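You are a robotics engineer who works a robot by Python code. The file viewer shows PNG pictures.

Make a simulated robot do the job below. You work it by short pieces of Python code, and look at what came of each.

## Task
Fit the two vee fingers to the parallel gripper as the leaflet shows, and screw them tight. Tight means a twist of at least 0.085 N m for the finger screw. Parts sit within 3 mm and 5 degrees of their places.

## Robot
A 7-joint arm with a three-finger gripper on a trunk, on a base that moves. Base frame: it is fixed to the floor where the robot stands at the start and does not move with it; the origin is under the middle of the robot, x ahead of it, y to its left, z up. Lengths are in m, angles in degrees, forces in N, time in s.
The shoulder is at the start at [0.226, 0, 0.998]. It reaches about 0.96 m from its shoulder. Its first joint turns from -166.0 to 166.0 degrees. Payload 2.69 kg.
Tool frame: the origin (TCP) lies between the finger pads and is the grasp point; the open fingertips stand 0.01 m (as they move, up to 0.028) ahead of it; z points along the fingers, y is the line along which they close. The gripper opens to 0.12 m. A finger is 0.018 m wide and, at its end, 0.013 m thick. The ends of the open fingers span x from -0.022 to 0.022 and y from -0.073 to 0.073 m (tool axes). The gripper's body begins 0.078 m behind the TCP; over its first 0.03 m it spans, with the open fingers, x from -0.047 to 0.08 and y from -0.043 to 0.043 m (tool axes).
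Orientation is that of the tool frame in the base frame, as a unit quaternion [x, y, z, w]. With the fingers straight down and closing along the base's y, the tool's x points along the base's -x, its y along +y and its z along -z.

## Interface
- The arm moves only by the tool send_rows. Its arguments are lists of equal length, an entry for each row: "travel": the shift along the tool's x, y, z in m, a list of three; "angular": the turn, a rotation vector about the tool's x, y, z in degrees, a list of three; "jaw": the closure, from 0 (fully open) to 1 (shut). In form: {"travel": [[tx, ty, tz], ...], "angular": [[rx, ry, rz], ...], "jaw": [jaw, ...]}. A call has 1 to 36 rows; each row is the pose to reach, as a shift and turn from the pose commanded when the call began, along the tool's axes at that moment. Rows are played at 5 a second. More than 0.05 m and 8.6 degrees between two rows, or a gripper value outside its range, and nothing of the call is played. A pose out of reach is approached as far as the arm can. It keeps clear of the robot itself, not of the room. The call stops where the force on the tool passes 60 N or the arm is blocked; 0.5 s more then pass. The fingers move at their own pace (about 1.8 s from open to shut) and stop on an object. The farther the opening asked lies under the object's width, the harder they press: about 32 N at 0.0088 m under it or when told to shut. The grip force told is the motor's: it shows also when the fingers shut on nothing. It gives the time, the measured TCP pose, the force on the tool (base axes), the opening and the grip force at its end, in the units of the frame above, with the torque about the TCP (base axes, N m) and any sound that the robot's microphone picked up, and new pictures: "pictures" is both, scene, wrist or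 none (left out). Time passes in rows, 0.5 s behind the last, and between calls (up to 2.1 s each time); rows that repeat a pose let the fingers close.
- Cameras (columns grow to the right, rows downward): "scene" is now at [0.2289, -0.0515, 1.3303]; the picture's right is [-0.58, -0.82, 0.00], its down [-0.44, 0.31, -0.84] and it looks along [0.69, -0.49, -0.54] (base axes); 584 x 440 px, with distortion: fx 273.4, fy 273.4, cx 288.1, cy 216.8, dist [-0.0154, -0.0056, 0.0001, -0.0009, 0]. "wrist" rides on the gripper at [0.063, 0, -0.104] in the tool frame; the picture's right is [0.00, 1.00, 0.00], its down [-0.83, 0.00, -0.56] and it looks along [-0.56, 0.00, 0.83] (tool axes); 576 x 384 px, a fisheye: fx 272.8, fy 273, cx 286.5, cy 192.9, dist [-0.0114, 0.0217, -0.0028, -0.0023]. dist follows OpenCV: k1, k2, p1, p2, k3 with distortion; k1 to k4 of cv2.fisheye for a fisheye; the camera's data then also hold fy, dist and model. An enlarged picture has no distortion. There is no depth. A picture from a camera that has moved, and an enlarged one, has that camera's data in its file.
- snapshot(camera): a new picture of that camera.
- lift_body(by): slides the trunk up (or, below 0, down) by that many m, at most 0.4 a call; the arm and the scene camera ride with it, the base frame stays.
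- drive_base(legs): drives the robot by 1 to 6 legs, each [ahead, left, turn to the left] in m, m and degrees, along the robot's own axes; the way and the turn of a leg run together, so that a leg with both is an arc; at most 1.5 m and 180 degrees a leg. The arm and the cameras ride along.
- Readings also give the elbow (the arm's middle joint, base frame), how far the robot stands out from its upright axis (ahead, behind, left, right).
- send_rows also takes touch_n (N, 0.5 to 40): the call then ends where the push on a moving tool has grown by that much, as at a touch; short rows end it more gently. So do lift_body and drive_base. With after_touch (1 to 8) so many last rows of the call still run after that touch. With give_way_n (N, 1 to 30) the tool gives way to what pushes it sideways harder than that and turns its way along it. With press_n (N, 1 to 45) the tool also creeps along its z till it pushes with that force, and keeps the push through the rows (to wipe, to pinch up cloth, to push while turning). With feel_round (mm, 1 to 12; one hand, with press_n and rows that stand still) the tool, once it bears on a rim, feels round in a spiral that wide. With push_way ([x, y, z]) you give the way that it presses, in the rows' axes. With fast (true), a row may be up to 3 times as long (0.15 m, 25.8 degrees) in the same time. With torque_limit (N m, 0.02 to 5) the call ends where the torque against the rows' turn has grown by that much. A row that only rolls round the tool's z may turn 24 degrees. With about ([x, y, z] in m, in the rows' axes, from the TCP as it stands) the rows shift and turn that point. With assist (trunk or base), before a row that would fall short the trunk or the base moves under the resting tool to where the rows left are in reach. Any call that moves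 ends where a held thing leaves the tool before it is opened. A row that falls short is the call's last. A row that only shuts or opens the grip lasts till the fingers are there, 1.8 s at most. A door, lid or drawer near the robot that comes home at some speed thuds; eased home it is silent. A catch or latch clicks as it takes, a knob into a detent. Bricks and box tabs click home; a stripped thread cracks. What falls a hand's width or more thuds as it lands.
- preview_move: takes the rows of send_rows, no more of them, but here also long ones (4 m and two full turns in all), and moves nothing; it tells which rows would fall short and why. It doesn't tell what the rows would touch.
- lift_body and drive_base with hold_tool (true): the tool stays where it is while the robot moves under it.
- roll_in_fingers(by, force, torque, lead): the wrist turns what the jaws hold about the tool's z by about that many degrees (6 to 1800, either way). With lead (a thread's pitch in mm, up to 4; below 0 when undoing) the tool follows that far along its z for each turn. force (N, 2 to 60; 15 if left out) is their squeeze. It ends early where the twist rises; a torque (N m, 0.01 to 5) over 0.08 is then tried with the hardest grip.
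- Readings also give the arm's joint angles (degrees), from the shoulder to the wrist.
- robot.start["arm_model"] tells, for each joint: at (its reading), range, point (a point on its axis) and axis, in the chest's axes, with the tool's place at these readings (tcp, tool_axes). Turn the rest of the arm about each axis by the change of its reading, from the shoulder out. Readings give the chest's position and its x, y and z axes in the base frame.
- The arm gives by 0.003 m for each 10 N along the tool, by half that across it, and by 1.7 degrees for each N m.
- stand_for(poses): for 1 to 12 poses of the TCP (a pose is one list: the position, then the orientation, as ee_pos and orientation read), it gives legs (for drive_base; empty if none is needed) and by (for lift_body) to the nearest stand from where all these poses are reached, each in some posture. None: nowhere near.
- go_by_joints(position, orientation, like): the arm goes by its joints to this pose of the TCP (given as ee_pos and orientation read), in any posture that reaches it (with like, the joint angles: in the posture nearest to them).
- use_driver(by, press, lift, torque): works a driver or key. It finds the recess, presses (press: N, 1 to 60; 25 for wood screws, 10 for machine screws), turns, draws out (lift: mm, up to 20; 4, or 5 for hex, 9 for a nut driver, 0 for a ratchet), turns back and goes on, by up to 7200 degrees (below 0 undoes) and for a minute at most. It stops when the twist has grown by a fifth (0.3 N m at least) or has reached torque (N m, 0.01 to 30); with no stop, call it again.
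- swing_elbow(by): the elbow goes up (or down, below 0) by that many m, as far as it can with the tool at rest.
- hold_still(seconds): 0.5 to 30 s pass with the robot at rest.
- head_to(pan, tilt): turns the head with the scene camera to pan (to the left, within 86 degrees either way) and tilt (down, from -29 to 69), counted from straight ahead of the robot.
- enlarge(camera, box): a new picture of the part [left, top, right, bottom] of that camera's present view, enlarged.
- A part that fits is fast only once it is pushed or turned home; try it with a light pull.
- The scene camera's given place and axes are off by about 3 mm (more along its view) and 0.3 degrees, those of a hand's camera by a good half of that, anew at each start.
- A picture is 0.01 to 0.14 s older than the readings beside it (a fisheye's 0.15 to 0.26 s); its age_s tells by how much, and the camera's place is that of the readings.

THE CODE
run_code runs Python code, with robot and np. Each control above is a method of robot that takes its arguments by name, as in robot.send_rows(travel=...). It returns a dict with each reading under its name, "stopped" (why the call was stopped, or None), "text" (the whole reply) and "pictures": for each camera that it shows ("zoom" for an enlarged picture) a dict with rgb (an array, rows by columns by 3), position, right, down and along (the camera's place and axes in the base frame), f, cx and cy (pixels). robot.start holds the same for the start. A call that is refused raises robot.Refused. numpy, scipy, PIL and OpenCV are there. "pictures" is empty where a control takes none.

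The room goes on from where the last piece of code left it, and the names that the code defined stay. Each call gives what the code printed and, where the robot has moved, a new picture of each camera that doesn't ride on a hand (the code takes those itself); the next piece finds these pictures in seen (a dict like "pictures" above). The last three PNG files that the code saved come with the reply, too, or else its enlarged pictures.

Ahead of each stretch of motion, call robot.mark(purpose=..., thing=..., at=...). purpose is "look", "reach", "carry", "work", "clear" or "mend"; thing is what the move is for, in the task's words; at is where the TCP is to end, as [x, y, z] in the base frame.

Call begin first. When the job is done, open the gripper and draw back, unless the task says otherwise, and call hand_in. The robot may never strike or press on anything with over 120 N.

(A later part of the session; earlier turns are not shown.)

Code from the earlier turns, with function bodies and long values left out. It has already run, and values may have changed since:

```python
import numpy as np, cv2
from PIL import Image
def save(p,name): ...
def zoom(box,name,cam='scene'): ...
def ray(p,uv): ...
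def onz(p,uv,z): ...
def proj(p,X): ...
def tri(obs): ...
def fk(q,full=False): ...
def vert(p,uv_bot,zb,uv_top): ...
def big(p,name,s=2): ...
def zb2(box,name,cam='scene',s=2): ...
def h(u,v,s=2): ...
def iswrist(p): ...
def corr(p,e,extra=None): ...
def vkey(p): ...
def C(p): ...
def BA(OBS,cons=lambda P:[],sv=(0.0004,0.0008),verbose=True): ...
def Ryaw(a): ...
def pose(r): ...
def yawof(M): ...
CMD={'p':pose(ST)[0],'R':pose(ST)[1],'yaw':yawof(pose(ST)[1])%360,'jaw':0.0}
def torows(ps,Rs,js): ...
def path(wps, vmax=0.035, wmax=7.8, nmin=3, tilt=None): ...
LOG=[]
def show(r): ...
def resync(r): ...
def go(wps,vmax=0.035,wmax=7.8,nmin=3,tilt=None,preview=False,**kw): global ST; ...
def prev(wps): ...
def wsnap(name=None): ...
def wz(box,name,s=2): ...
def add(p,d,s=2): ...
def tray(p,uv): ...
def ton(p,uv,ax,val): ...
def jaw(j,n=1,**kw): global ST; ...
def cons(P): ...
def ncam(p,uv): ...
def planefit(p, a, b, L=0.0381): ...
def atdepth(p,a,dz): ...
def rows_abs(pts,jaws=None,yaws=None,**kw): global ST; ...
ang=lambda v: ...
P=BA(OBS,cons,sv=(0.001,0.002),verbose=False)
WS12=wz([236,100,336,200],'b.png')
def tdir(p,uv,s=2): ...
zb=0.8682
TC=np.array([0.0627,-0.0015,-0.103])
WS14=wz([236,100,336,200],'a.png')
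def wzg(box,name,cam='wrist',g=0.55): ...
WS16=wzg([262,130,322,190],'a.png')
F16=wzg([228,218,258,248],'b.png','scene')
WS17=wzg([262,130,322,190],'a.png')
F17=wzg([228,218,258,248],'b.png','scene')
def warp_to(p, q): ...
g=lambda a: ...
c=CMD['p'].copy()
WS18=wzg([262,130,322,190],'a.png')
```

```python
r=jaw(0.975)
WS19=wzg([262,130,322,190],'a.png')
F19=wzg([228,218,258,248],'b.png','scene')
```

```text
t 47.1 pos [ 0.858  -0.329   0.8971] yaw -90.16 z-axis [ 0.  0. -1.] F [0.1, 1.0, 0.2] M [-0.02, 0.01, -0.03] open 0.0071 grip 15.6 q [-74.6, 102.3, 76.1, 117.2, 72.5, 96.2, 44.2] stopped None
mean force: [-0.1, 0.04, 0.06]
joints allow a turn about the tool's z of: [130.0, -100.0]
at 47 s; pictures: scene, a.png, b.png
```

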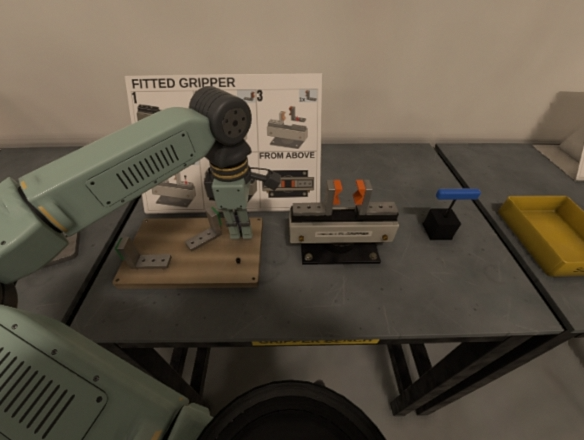

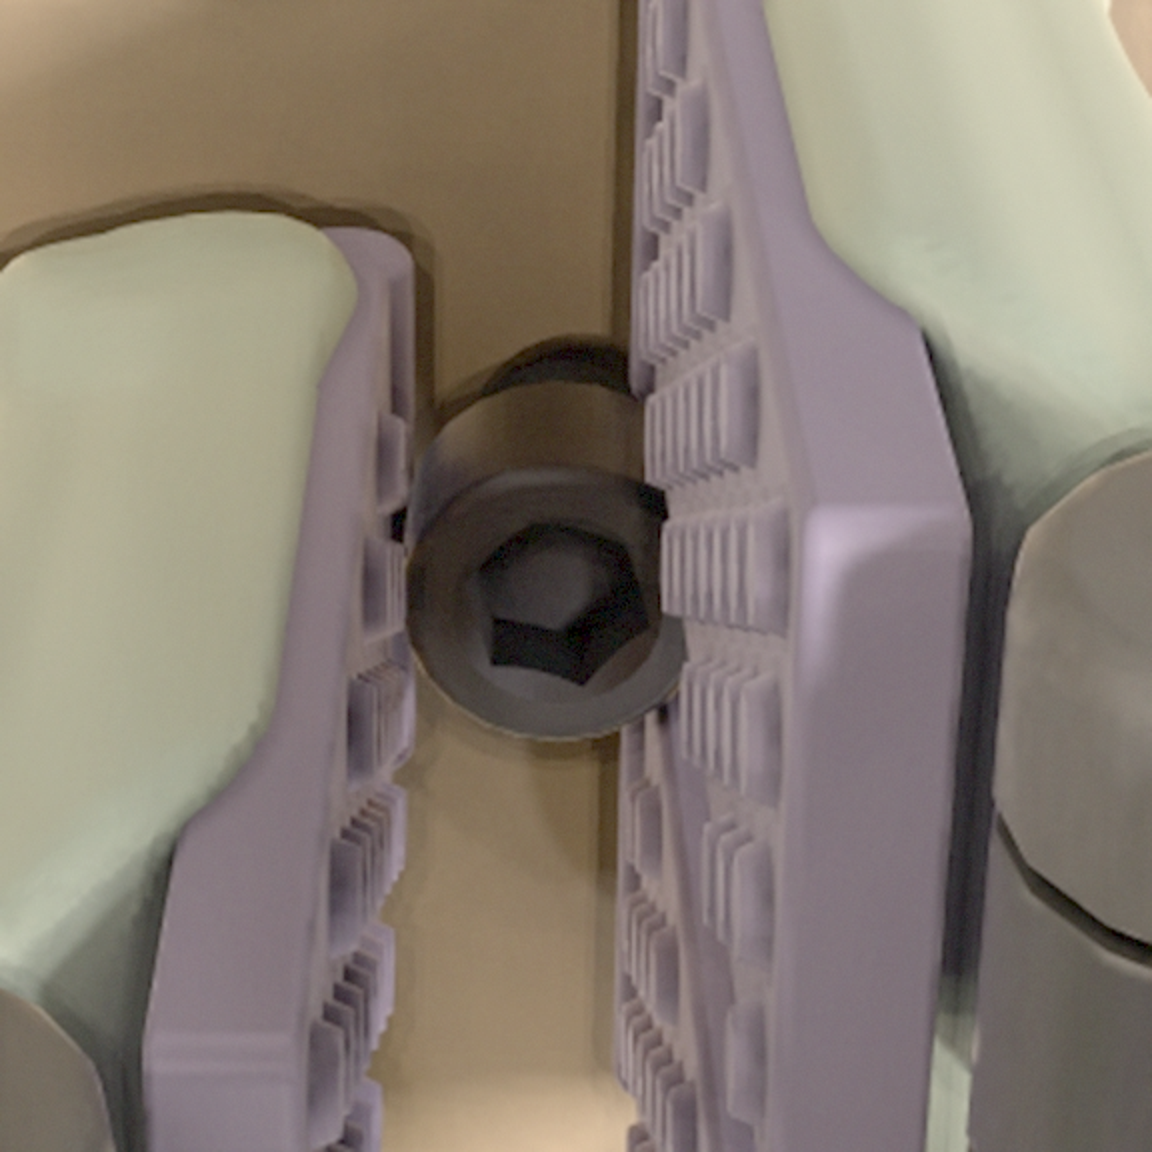

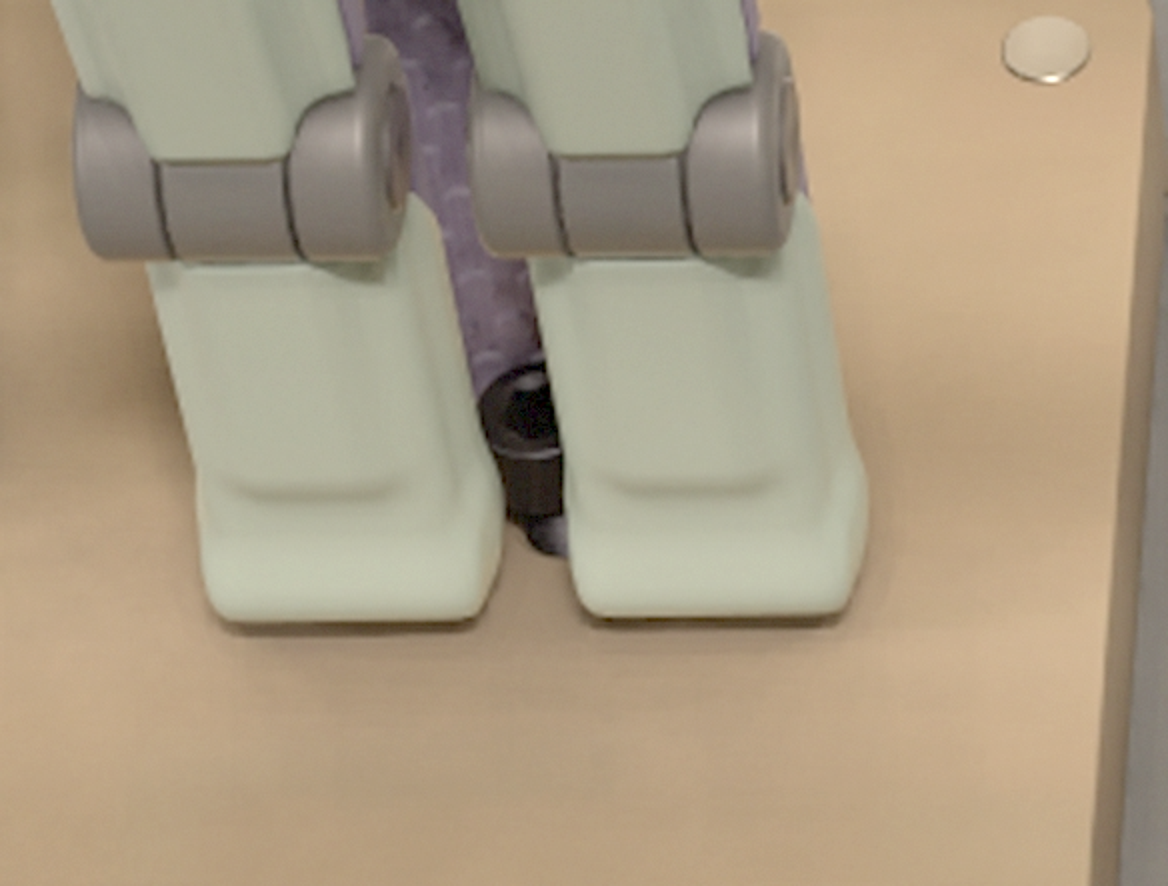

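```python
robot.mark(purpose='carry',thing='first finger screw to the left finger',at=[0.8475,-0.466,0.992])
CMD['p']=np.array([0.8585,-0.3285,0.8978])
c=CMD['p'].copy()
wps=[(c+[0,0,0.025],270,.975),(c+[0,-0.003,0.06],270,.975),([0.854,-0.385,1.02],270,.975),([0.849,-0.445,1.022],270,.975),([0.8475,-0.465,1.009],270,.975)]
Q,_=path(wps,vmax=0.03);print(Q)
r=go(wps,vmax=0.03)
W20=wsnap('a.png')
WS20=wzg([252,110,332,200],'b.png')
G20=wzg([292,180,332,220],'c.png','scene')
```

```text
[[  0.8585  -0.3285   0.9074 270.       0.975 ]
 [  0.8585  -0.3285   0.9267 270.       0.975 ]
 [  0.8585  -0.3311   0.9555 270.       0.975 ]
 [  0.8578  -0.3411   0.9824 270.       0.975 ]
 [  0.8563  -0.3587   1.0051 270.       0.975 ]
 [  0.8542  -0.383    1.0198 270.       0.975 ]
 [  0.8517  -0.4118   1.0214 270.       0.975 ]
 [  0.8494  -0.4405   1.022  270.       0.975 ]
 [  0.848   -0.4579   1.0155 270.       0.975 ]
 [  0.8475  -0.465    1.009  270.       0.975 ]]
t 49.6 pos [ 0.8488 -0.4659  1.0092] yaw -90.16 z-axis [ 0.0014 -0.0014 -1.    ] F [0.1, 0.3, 0.0] M [-0.02, -0.01, 0.01] open 0.0067 grip 25.3 q [-58.3, 115.0, 67.0, 111.1, 58.0, 100.2, 28.3] stopped None
joints allow a turn about the tool's z of: [150.0, -200.0]
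cmd [ 0.8475 -0.465   1.009 ] err mm [ 1.3 -0.9  0.2]
at 50 s; pictures: scene, a.png, b.png, c.png
```

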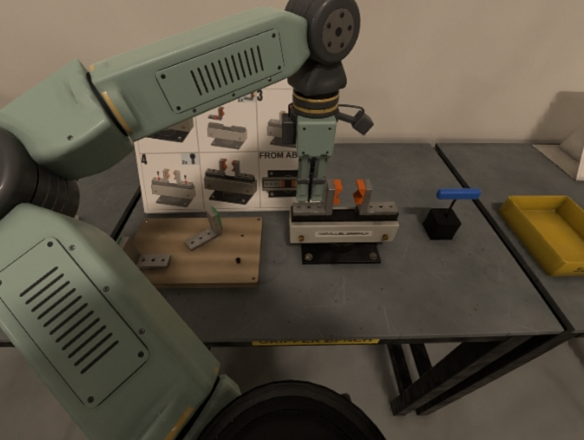

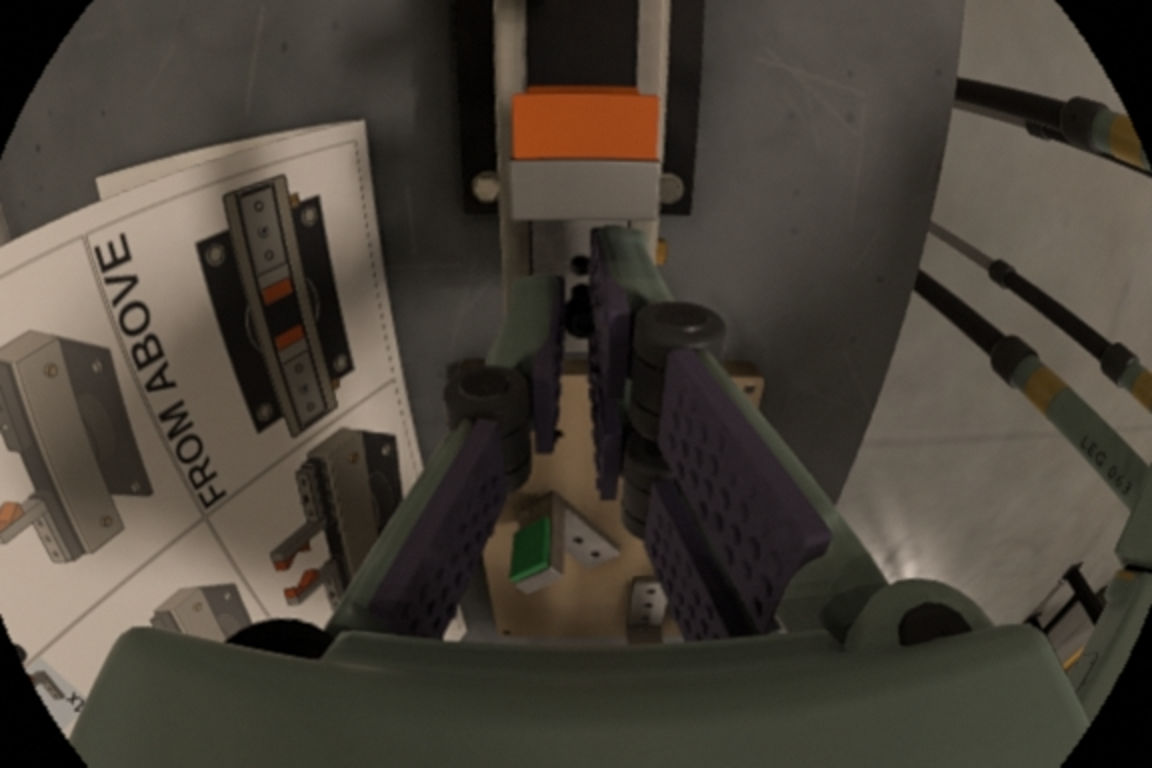

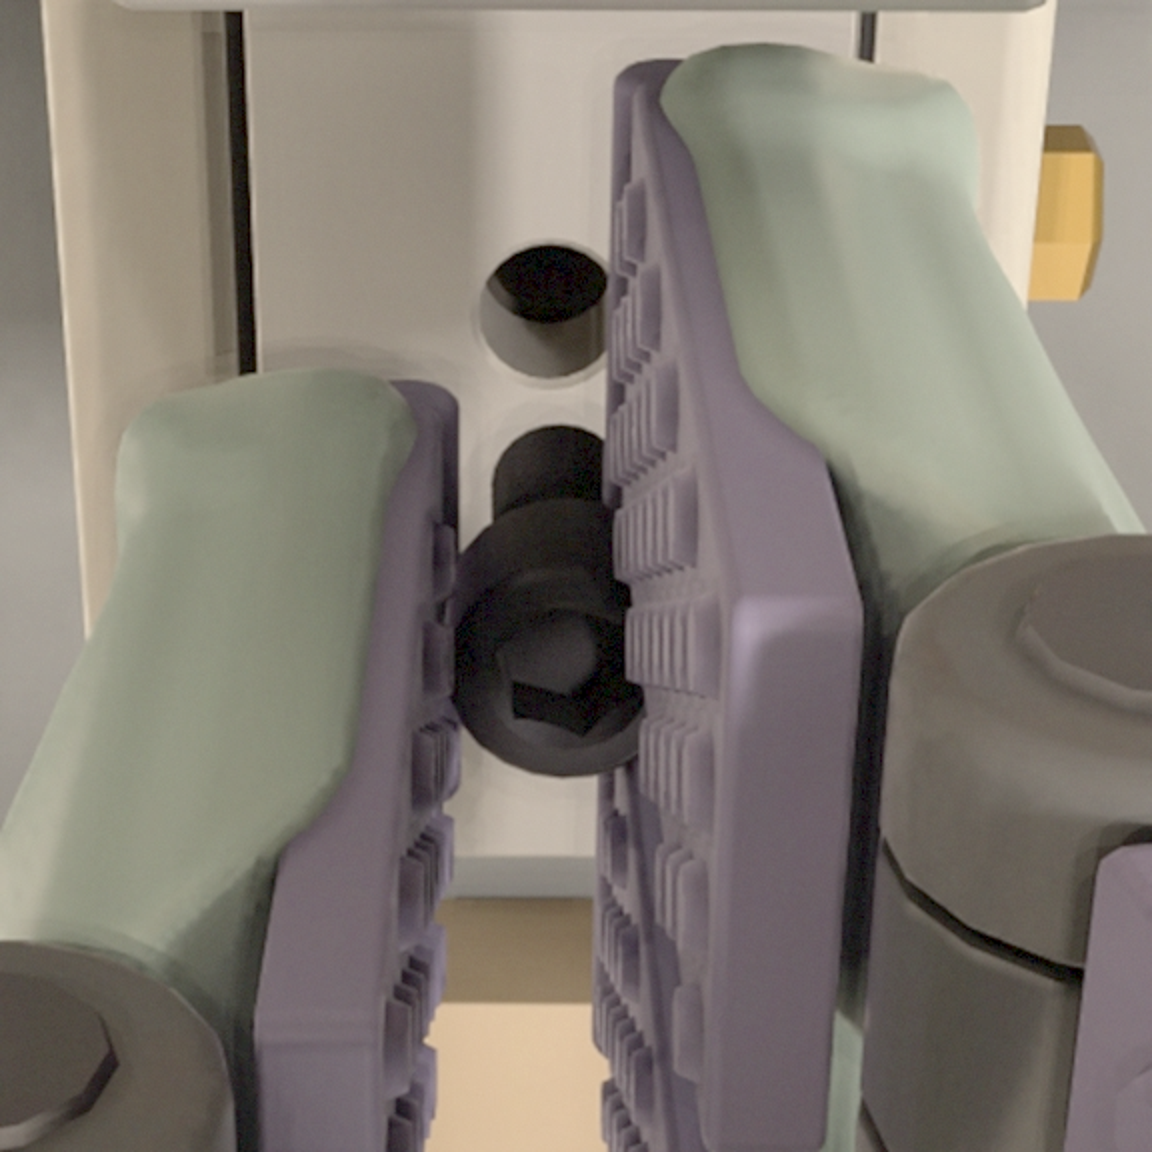

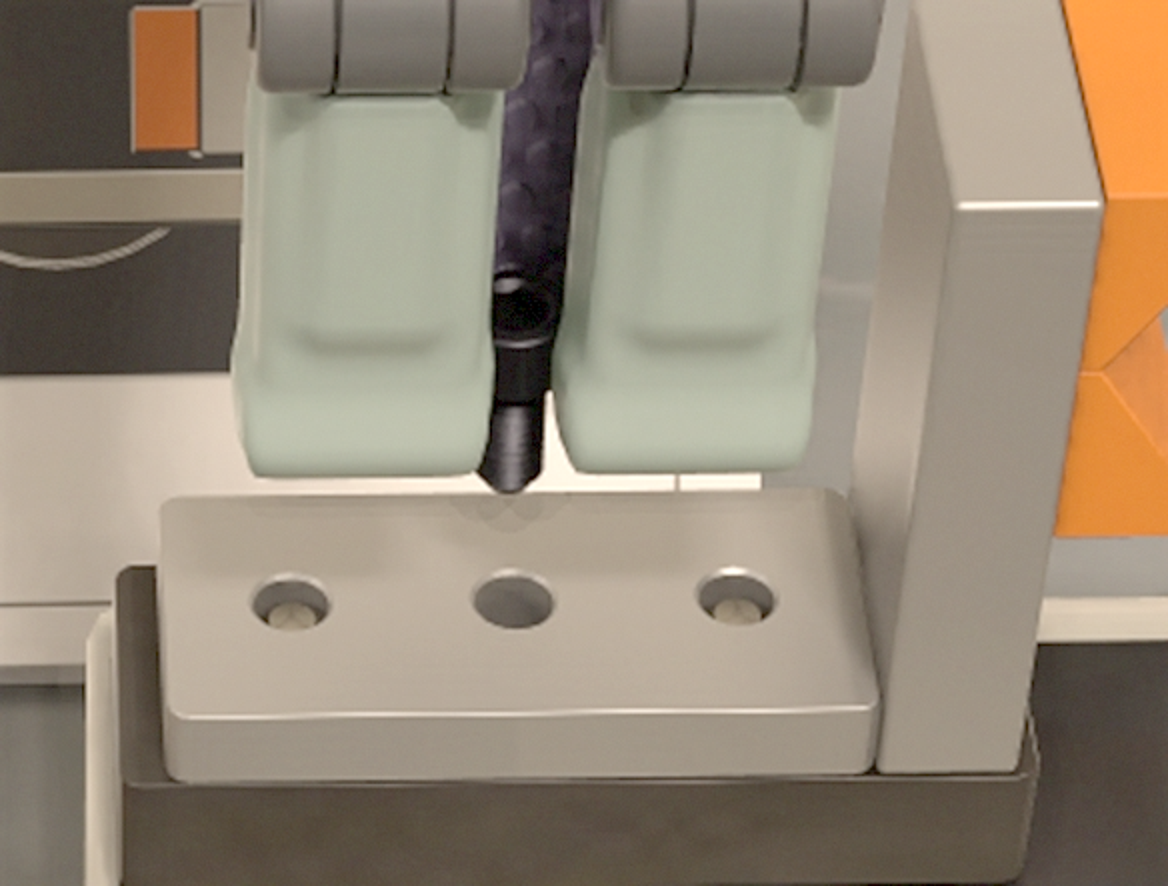

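```python
def anchored(p,uv,X):
    q=dict(C(p));o,d=ray(q,h(*uv));v=X-o;q['position']=o+(v-(v@d)*d);return q,(v-(v@d)*d)*1e3
HL=np.array([0.8462,-0.4664,0.9591])
qs,e1=anchored(G20,(513,598),HL);qw,e2=anchored(WS20,(548,314),HL);print(e1,e2)
for n,a,b in (('head top',(519,311),(567,672)),('shank end',(511,462),(557,483))):
    X,e=tri([(qs,h(*a)),(qw,h(*b))]);print(n,(X-HL)*1e3,e)
o,d=ray(qs,h(509,485));print('tip',(o+d*(X[0]-o[0])/d[0]-HL)*1e3)
print('camera above hole',qw['position']-HL, 'hole in tool',TC+tdir(WS20,(548,314))*(qw['position'][2]-HL[2]),'head',TC+tdir(WS20,(567,672))*0.1212)
print('hole width mm',np.linalg.norm(onz(qs,h(472,598),HL[2])-onz(qs,h(555,598),HL[2]))*1e3)
```

```text
[0.0473 0.3527 0.0055] [0.3038 0.2543 0.0938]
head top [-0.6456  1.6904 32.981 ] [0.46, 0.46]
shank end [-0.362   1.2755 16.0844] [0.27, 0.27]
tip [-0.362   1.0716 13.308 ]
camera above hole [ 0.0024 -0.0593  0.153 ] hole in tool [0.0032 0.0011 0.05  ] head [0.0005 0.0015 0.0182]
hole width mm 7.102758029721438
at 50 s; pictures: none, as the robot has not moved
```

```python
c=CMD['p'].copy()
pts=[c+[0.0002,-0.0007,-0.003],c+[0.0004,-0.0012,-0.007]]+[c+[0.0004,-0.0012,-z] for z in (0.011,0.014,0.0165,0.019,0.0205,0.022,0.023,0.024,0.025,0.026)]
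r=rows_abs(pts,touch_n=3)
WS21=wzg([252,110,332,200],'b.png')
G21=wzg([292,180,332,220],'c.png','scene')
```

```text
t 52.0 pos [ 0.8482 -0.4677  0.9871] yaw -90.16 z-axis [ 0.  0. -1.] F [-2.5, 0.8, -0.2] M [0.01, 0.09, 0.03] open 0.0062 grip 25.3 q [-58.2, 113.6, 68.9, 113.2, 59.7, 98.3, 27.6] stopped stopped in row 10: the force on the tool changed by as much as was asked; the commanded pose now lies on the row's line, as far along as the tool got
joints allow a turn about the tool's z of: [150.0, -200.0]
stopped in row 10: the force on the tool changed by as much as was asked; the commanded pose now lies on the row's line, as far along as the tool got
cmd [ 0.8479 -0.4662  0.983 ] err mm [ 0.3 -1.5  4.1]
at 52 s; pictures: scene, b.png, c.png
```

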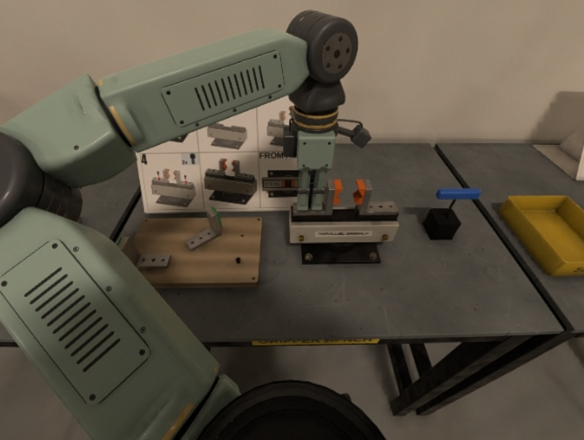

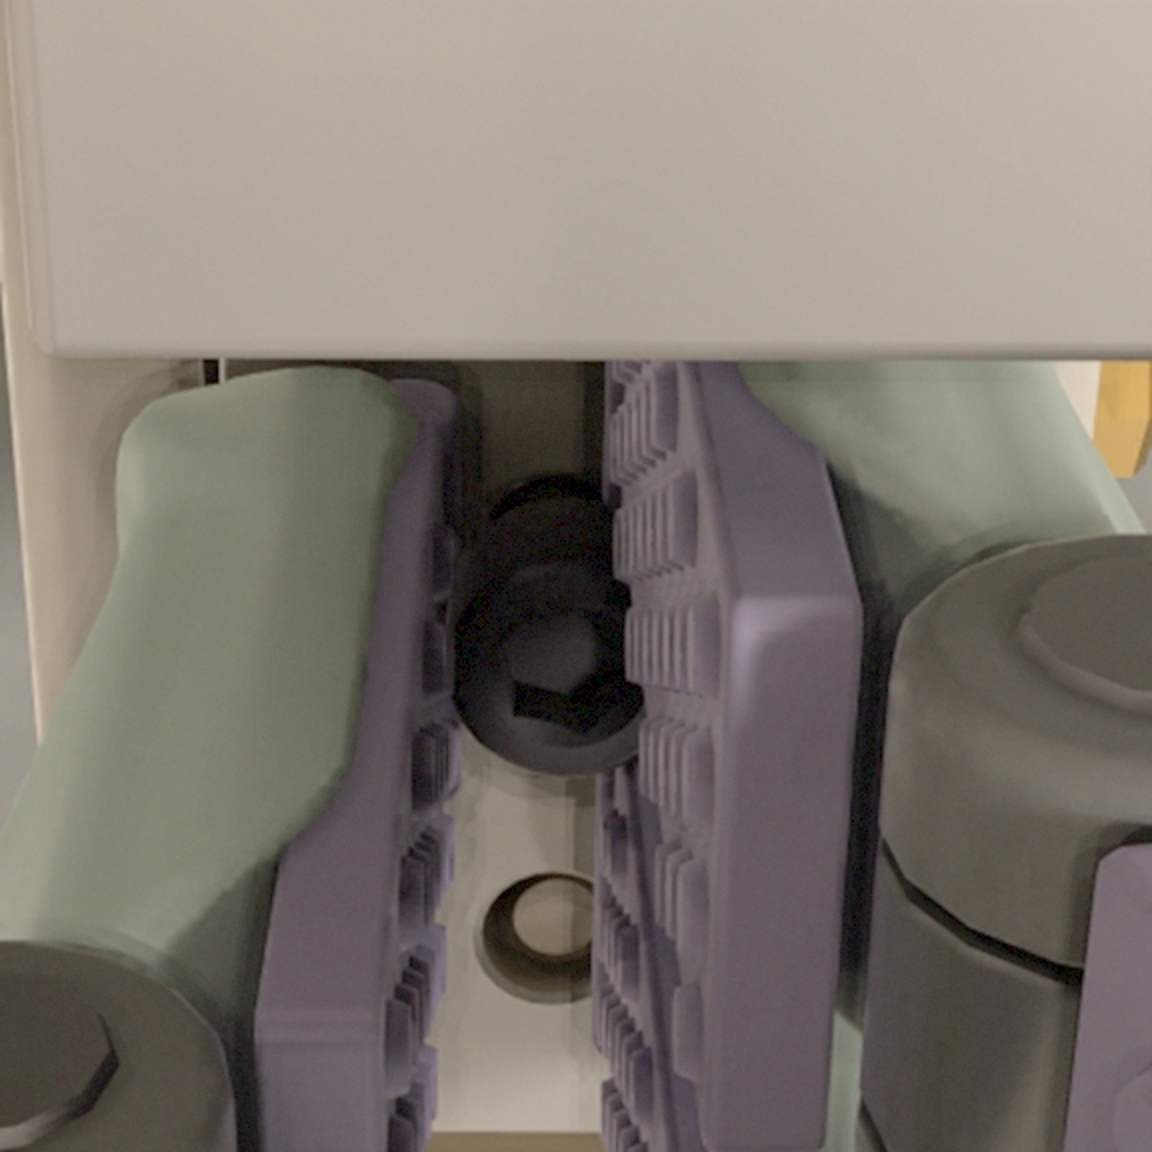

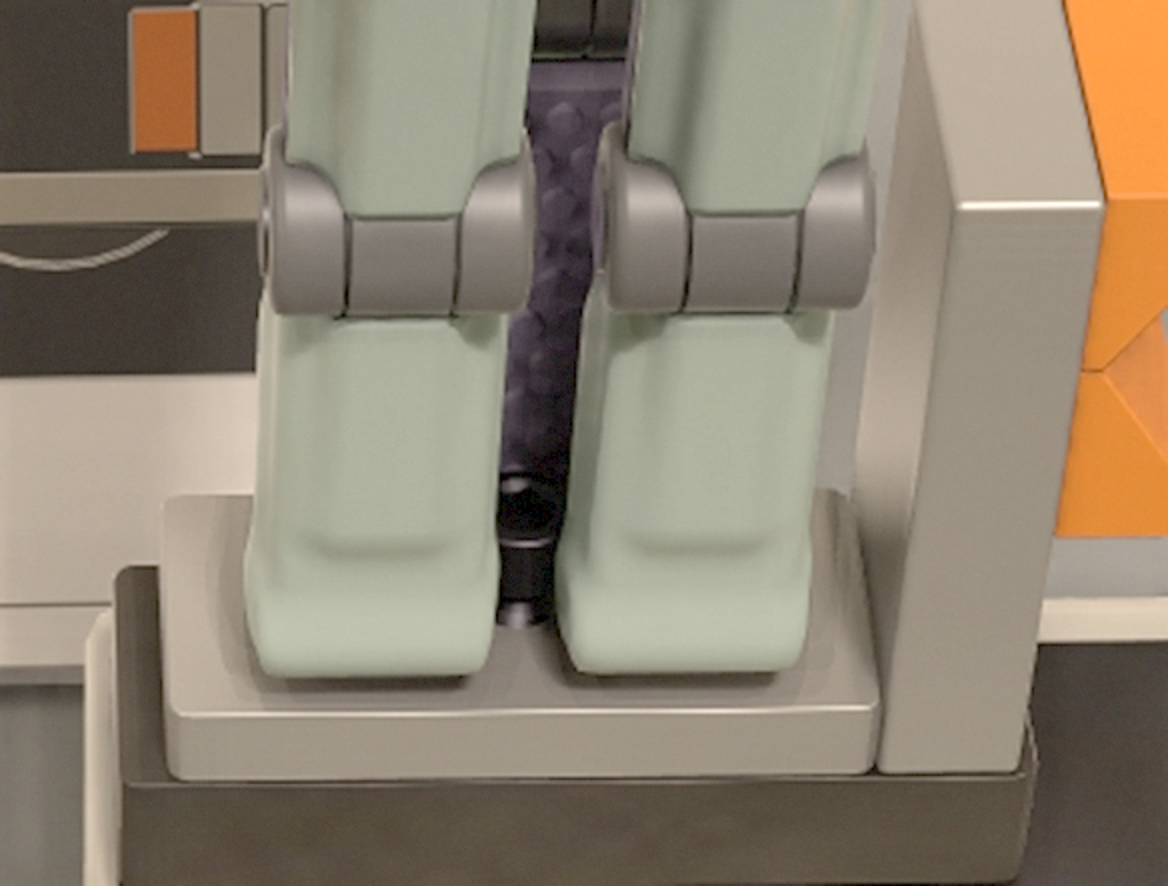

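```python
robot.mark(purpose='work',thing='first finger screw, start its thread',at=[0.847,-0.467,0.986])
CMD['p']=np.array([0.8482,-0.4668,0.9868])
angs=[3,9,17,25,33,41,49,57,65,73,81,87,90]
tr=[[0,0.0004*min(1,(i+1)/2),0] for i in range(len(angs))]
rows=dict(travel=tr,angular=[[0,0,a] for a in angs],jaw=[.975]*len(angs))
r=robot.send_rows(**rows,about=[0.0004,0.0015,0.0],press_n=3);ST=r;LOG.append(r);show(r)
CMD['yaw']=180;resync(r);CMD['R']=Ryaw(180);CMD['yaw']=180
WS22=wzg([252,110,332,200],'b.png')
G22=wzg([292,180,332,220],'c.png','scene')
```

```text
t 55.0 pos [ 0.8468 -0.4684  0.9865] yaw 179.89 z-axis [-0.002  0.002 -1.   ] F [-3.5, -0.7, 2.1] M [0.01, 0.01, 0.0] open 0.0062 grip 24.8 q [-51.0, 99.4, 60.5, 113.5, 68.2, 112.5, 109.9] stopped None
joints allow a turn about the tool's z of: [60.0, -290.0]
at 55 s; pictures: scene, b.png, c.png
```

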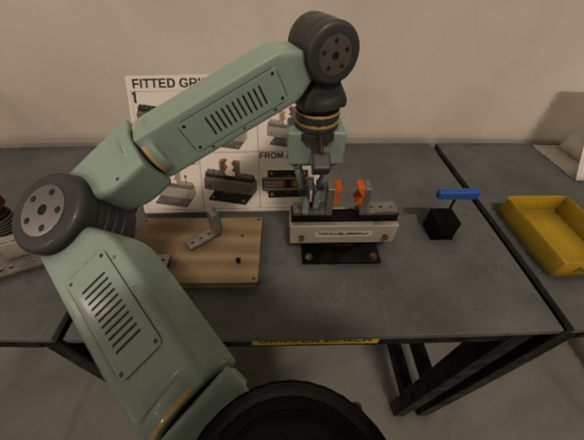

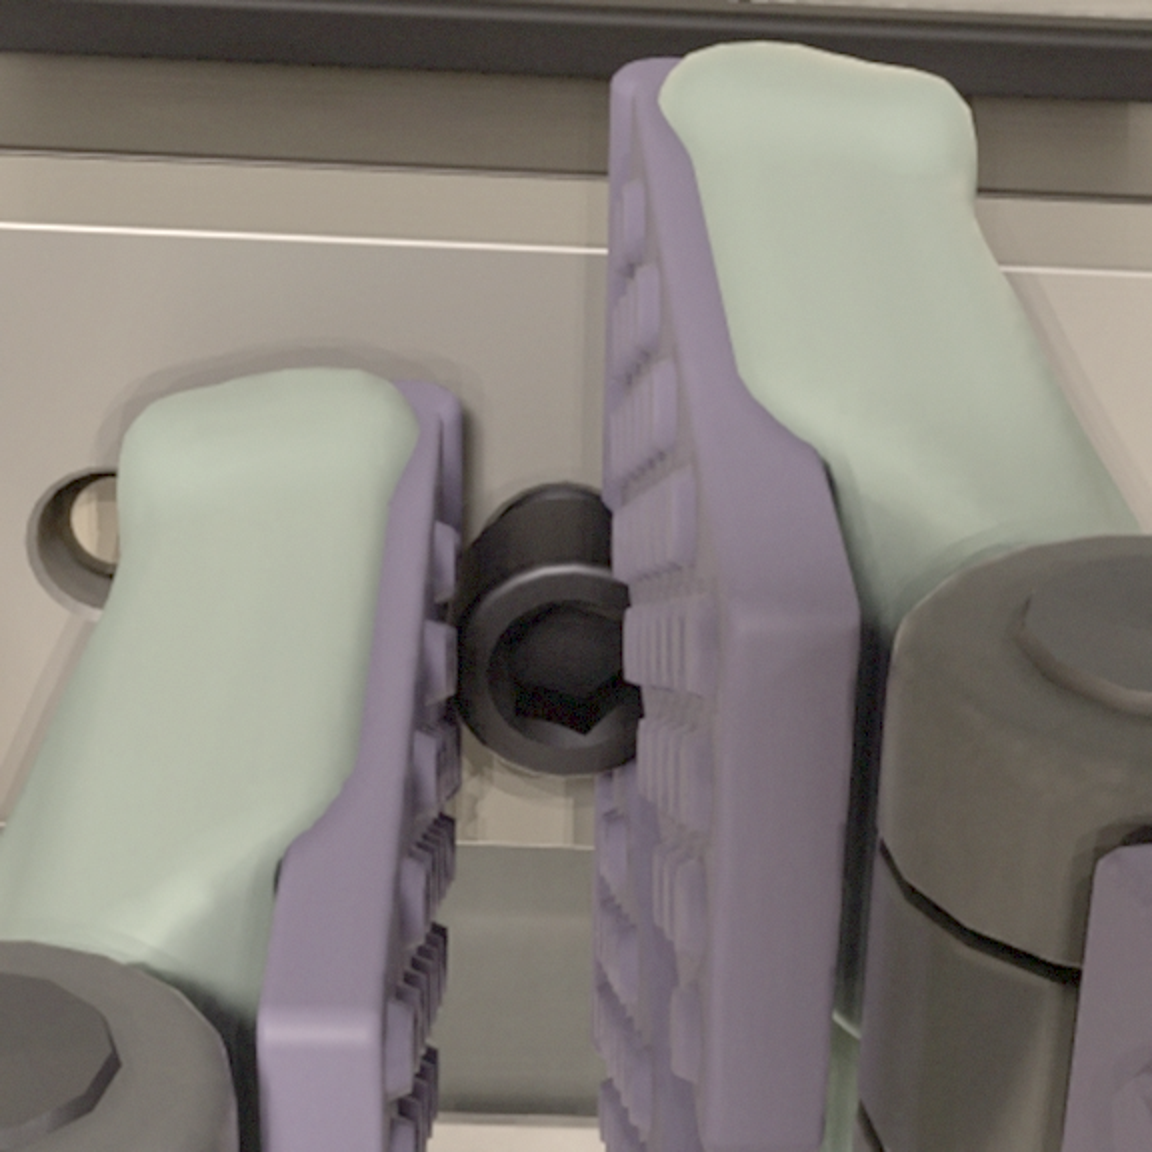

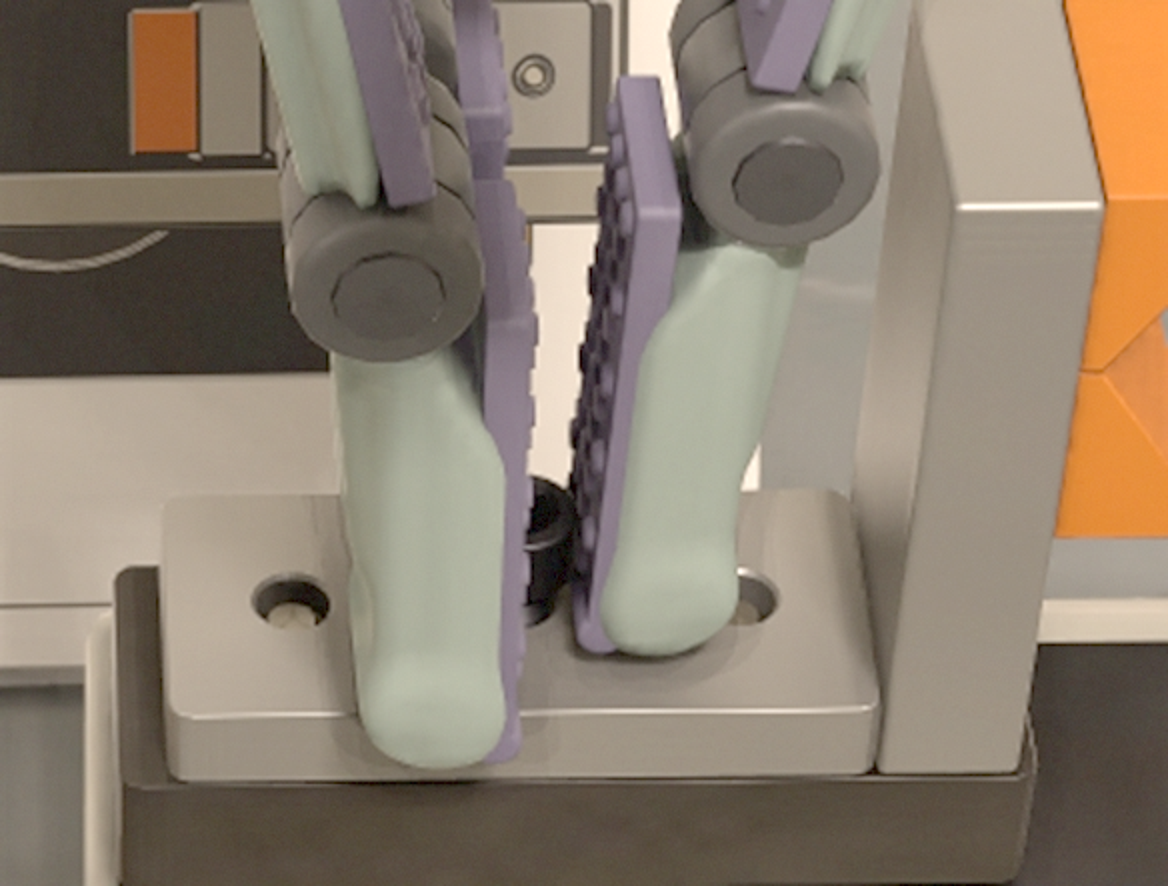

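```python
q=C(WS22);print(q['right'],q['along'],WS22['right'],WS22['along'],ST['orientation'])
a=onz(q,h(0,226),0.9591);b=onz(q,h(1150,272),0.9591);print(a,b,ang(a-b))
W22=wsnap('a.png')
```

```text
[-0.0076  1.      0.003 ] [ 0.5554  0.0067 -0.8315] [-0.0033  1.      0.0022] [ 0.5545  0.0037 -0.8322] [0.001, 1.0, 0.001, -0.001]
[ 0.8311 -0.4884  0.9591] [ 0.8328 -0.4419  0.9591] -91.99511010421989
at 55 s; pictures: a.png
```

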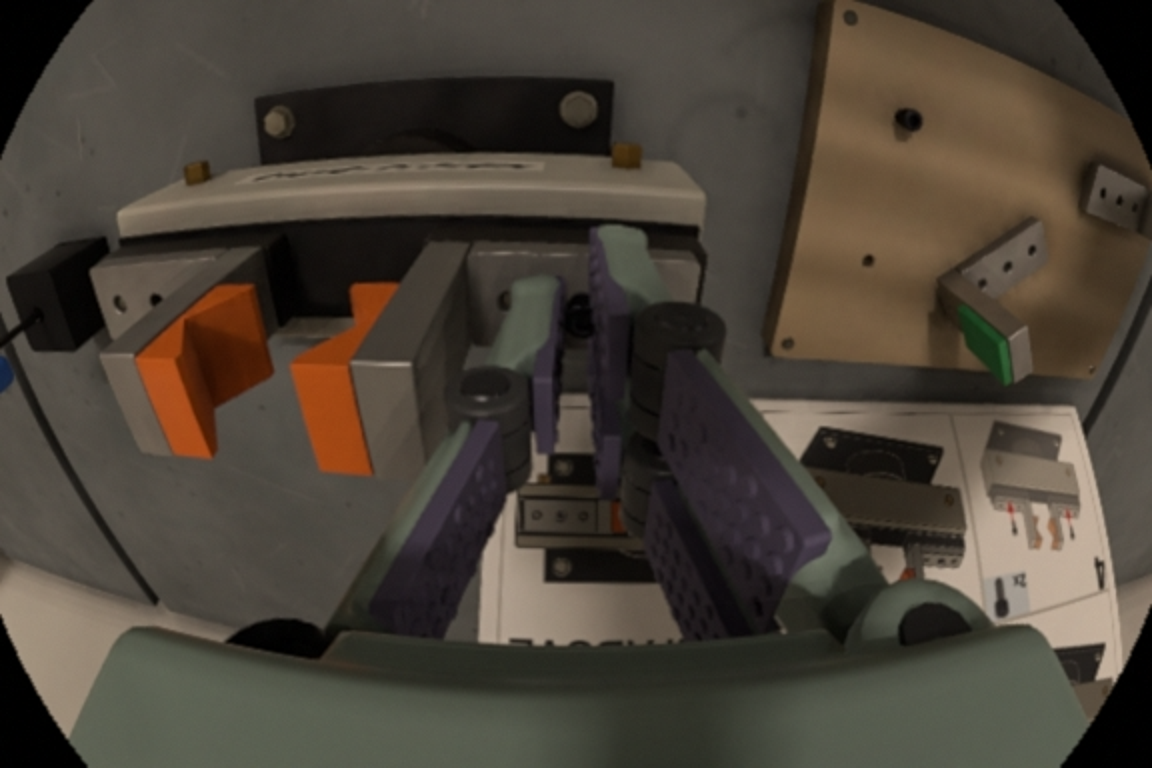

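```python
robot.mark(purpose='clear',thing='first finger screw',at=[0.847,-0.468,1.01])
r=jaw(0.895)
robot.mark(purpose='reach',thing='second finger screw',at=[0.7885,-0.3288,0.898])
c=CMD['p'].copy()
wps=[(c+[0,0.001,0.022],180,.895),([0.832,-0.43,1.022],197,.87),([0.797,-0.35,0.975],250,.84),([0.7885,-0.3283,0.912],270,.84)]
Q,_=path(wps);print(Q)
r=go(wps)
WS23=wzg([262,120,322,180],'a.png')
G23=wzg([292,180,332,220],'b.png','scene')
F23=wzg([220,235,260,275],'c.png','scene')
```

```text
t 55.9 pos [ 0.8467 -0.4683  0.9866] yaw 179.77 z-axis [ 0.     0.002 -1.   ] F [0.4, 1.0, -0.1] M [0.01, 0.01, -0.01] open 0.013 grip 0.0 q [-51.1, 99.4, 60.4, 113.6, 68.2, 112.5, 109.9] stopped None
mean force: [-0.15, -0.16, 0.12]
joints allow a turn about the tool's z of: [60.0, -290.0]
[[  0.8468  -0.4682   0.9975 180.       0.895 ]
 [  0.8449  -0.4617   1.0147 182.1022   0.8914]
 [  0.8383  -0.4453   1.0202 189.4274   0.8797]
 [  0.8322  -0.4305   1.022  196.7525   0.8702]
 [  0.8266  -0.4173   1.0209 204.077    0.8638]
 [  0.8212  -0.4049   1.0178 211.4017   0.8578]
 [  0.816   -0.3932   1.0127 218.7265   0.8523]
 [  0.811   -0.3821   1.006  226.0513   0.8476]
 [  0.8063  -0.3717   0.9978 233.3761   0.8438]
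 [  0.802   -0.3618   0.9884 240.7009   0.8413]
 [  0.798   -0.3524   0.978  248.0257   0.8401]
 [  0.7944  -0.3437   0.9635 255.3504   0.84  ]
 [  0.7913  -0.3357   0.9397 262.6752   0.84  ]
 [  0.7894  -0.3307   0.9213 267.5584   0.84  ]
 [  0.7885  -0.3283   0.912  270.       0.84  ]]
t 59.4 pos [ 0.7891 -0.3273  0.9109] yaw -90.32 z-axis [ 0.0028 -0.0028 -1.    ] F [-1.0, 0.2, 0.1] M [-0.03, -0.02, -0.02] open 0.0185 grip 0.0 q [-86.0, 108.2, 72.5, 128.6, 64.9, 91.5, 43.6] stopped None
joints allow a turn about the tool's z of: [130.0, -20.0]
cmd [ 0.7885 -0.3283  0.912 ] err mm [ 0.6  1.  -1.1]
at 59 s; pictures: scene, a.png, b.png, c.png
```

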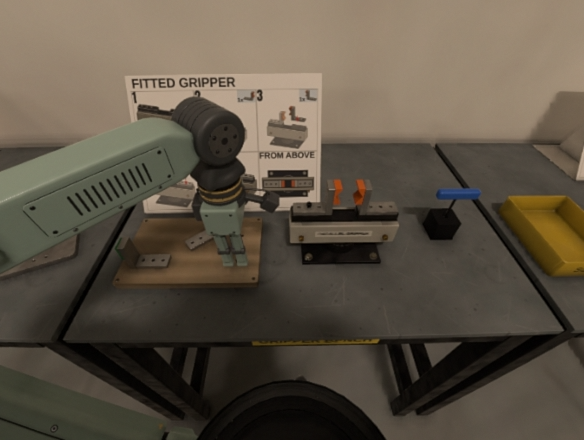

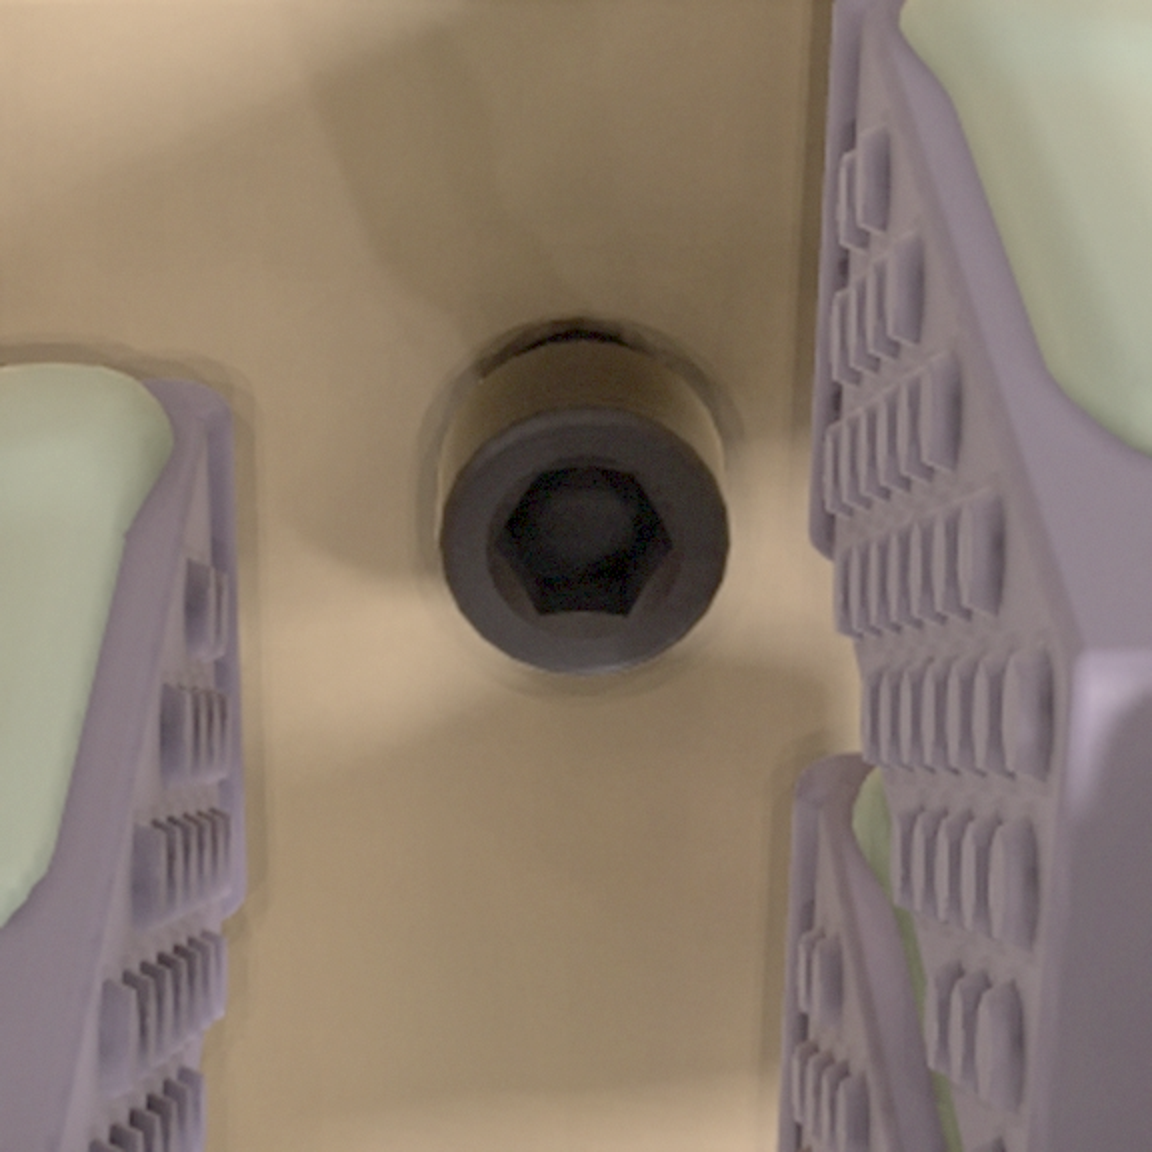

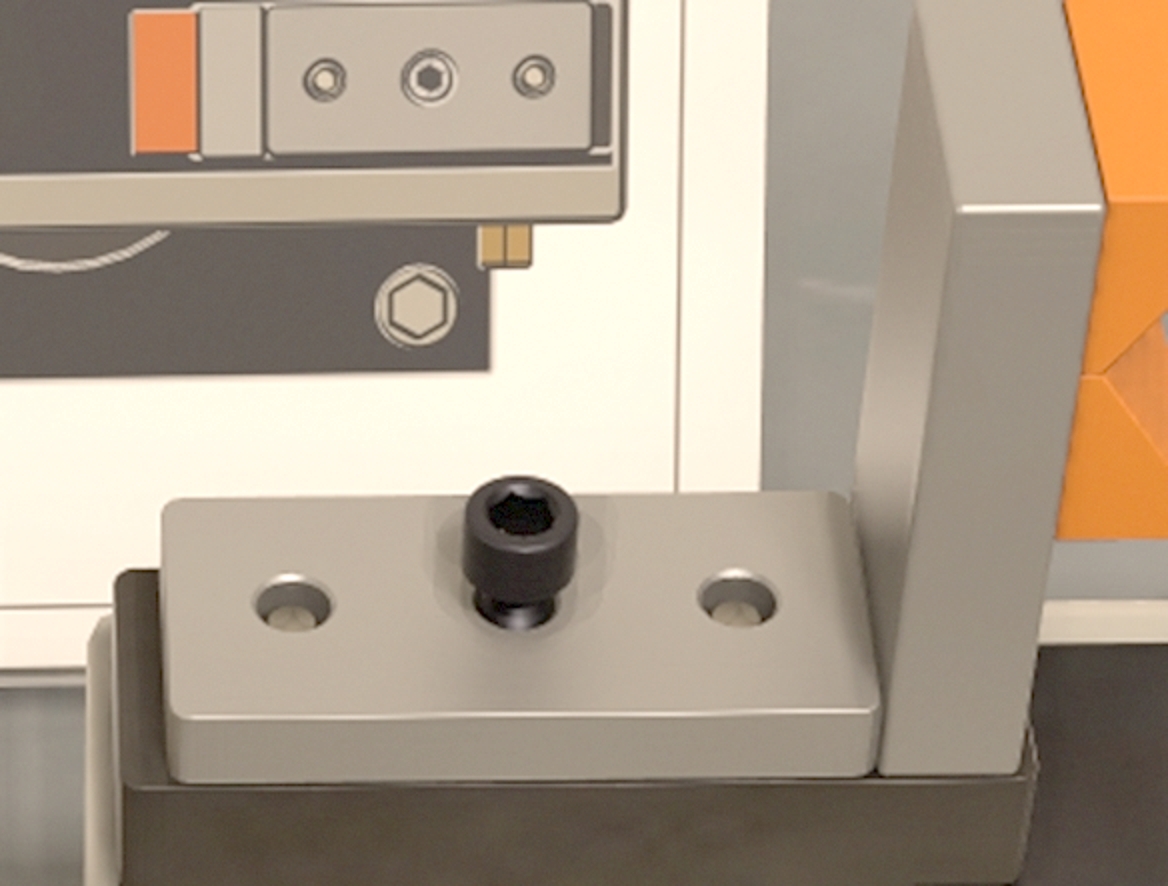

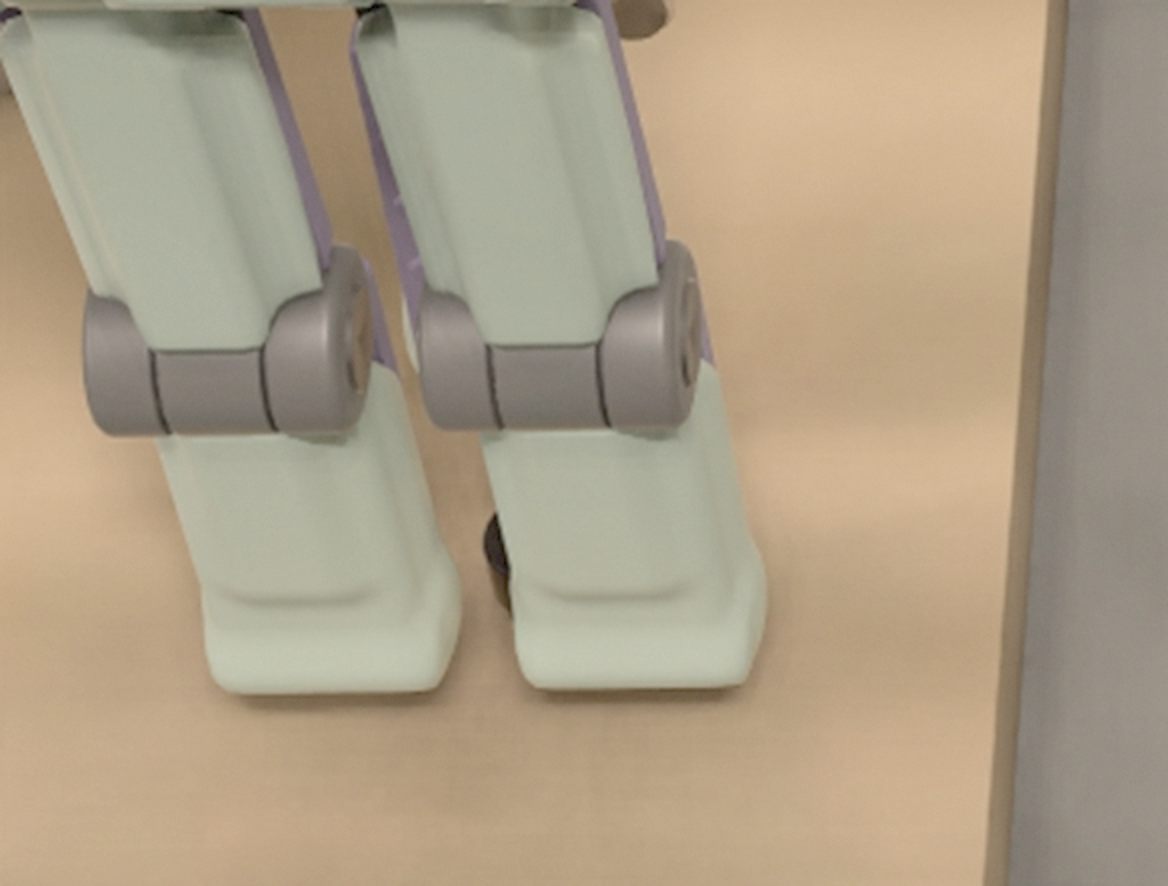

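```python
def headpos(p,u0,u1,v):
    w=np.linalg.norm(tdir(p,(u0,v))-tdir(p,(u1,v)));dep=DH/w;return TC+tdir(p,((u0+u1)/2,v))*dep
DH=np.linalg.norm(tdir(WS18,(405,603))-tdir(WS18,(712,603)))*0.1212;print(DH)
goal=headpos(WS18,406.5,713.5,604);now=headpos(WS23,441,730,542);print(goal,now,now-goal)
T=np.array([onz(C(F23),h(*uv),0.8682+0.0025+(now-goal)[2]) for uv in ((216,688),(440,688),(526,684),(750,684))]);print(T,T[:,1].mean(),P['sB'])
WB23=wz([330,60,480,110],'a.png')
```

```text
0.00966634519342414
[0.0005 0.0013 0.0182] [0.0029 0.0023 0.0299] [0.0024 0.001  0.0118]
[[ 0.768  -0.3041  0.8825]
 [ 0.7677 -0.3232  0.8825]
 [ 0.768  -0.3305  0.8825]
 [ 0.7677 -0.3497  0.8825]] -0.3268914953232629 [ 0.7869 -0.3288  0.8787]
at 59 s; pictures: a.png
```

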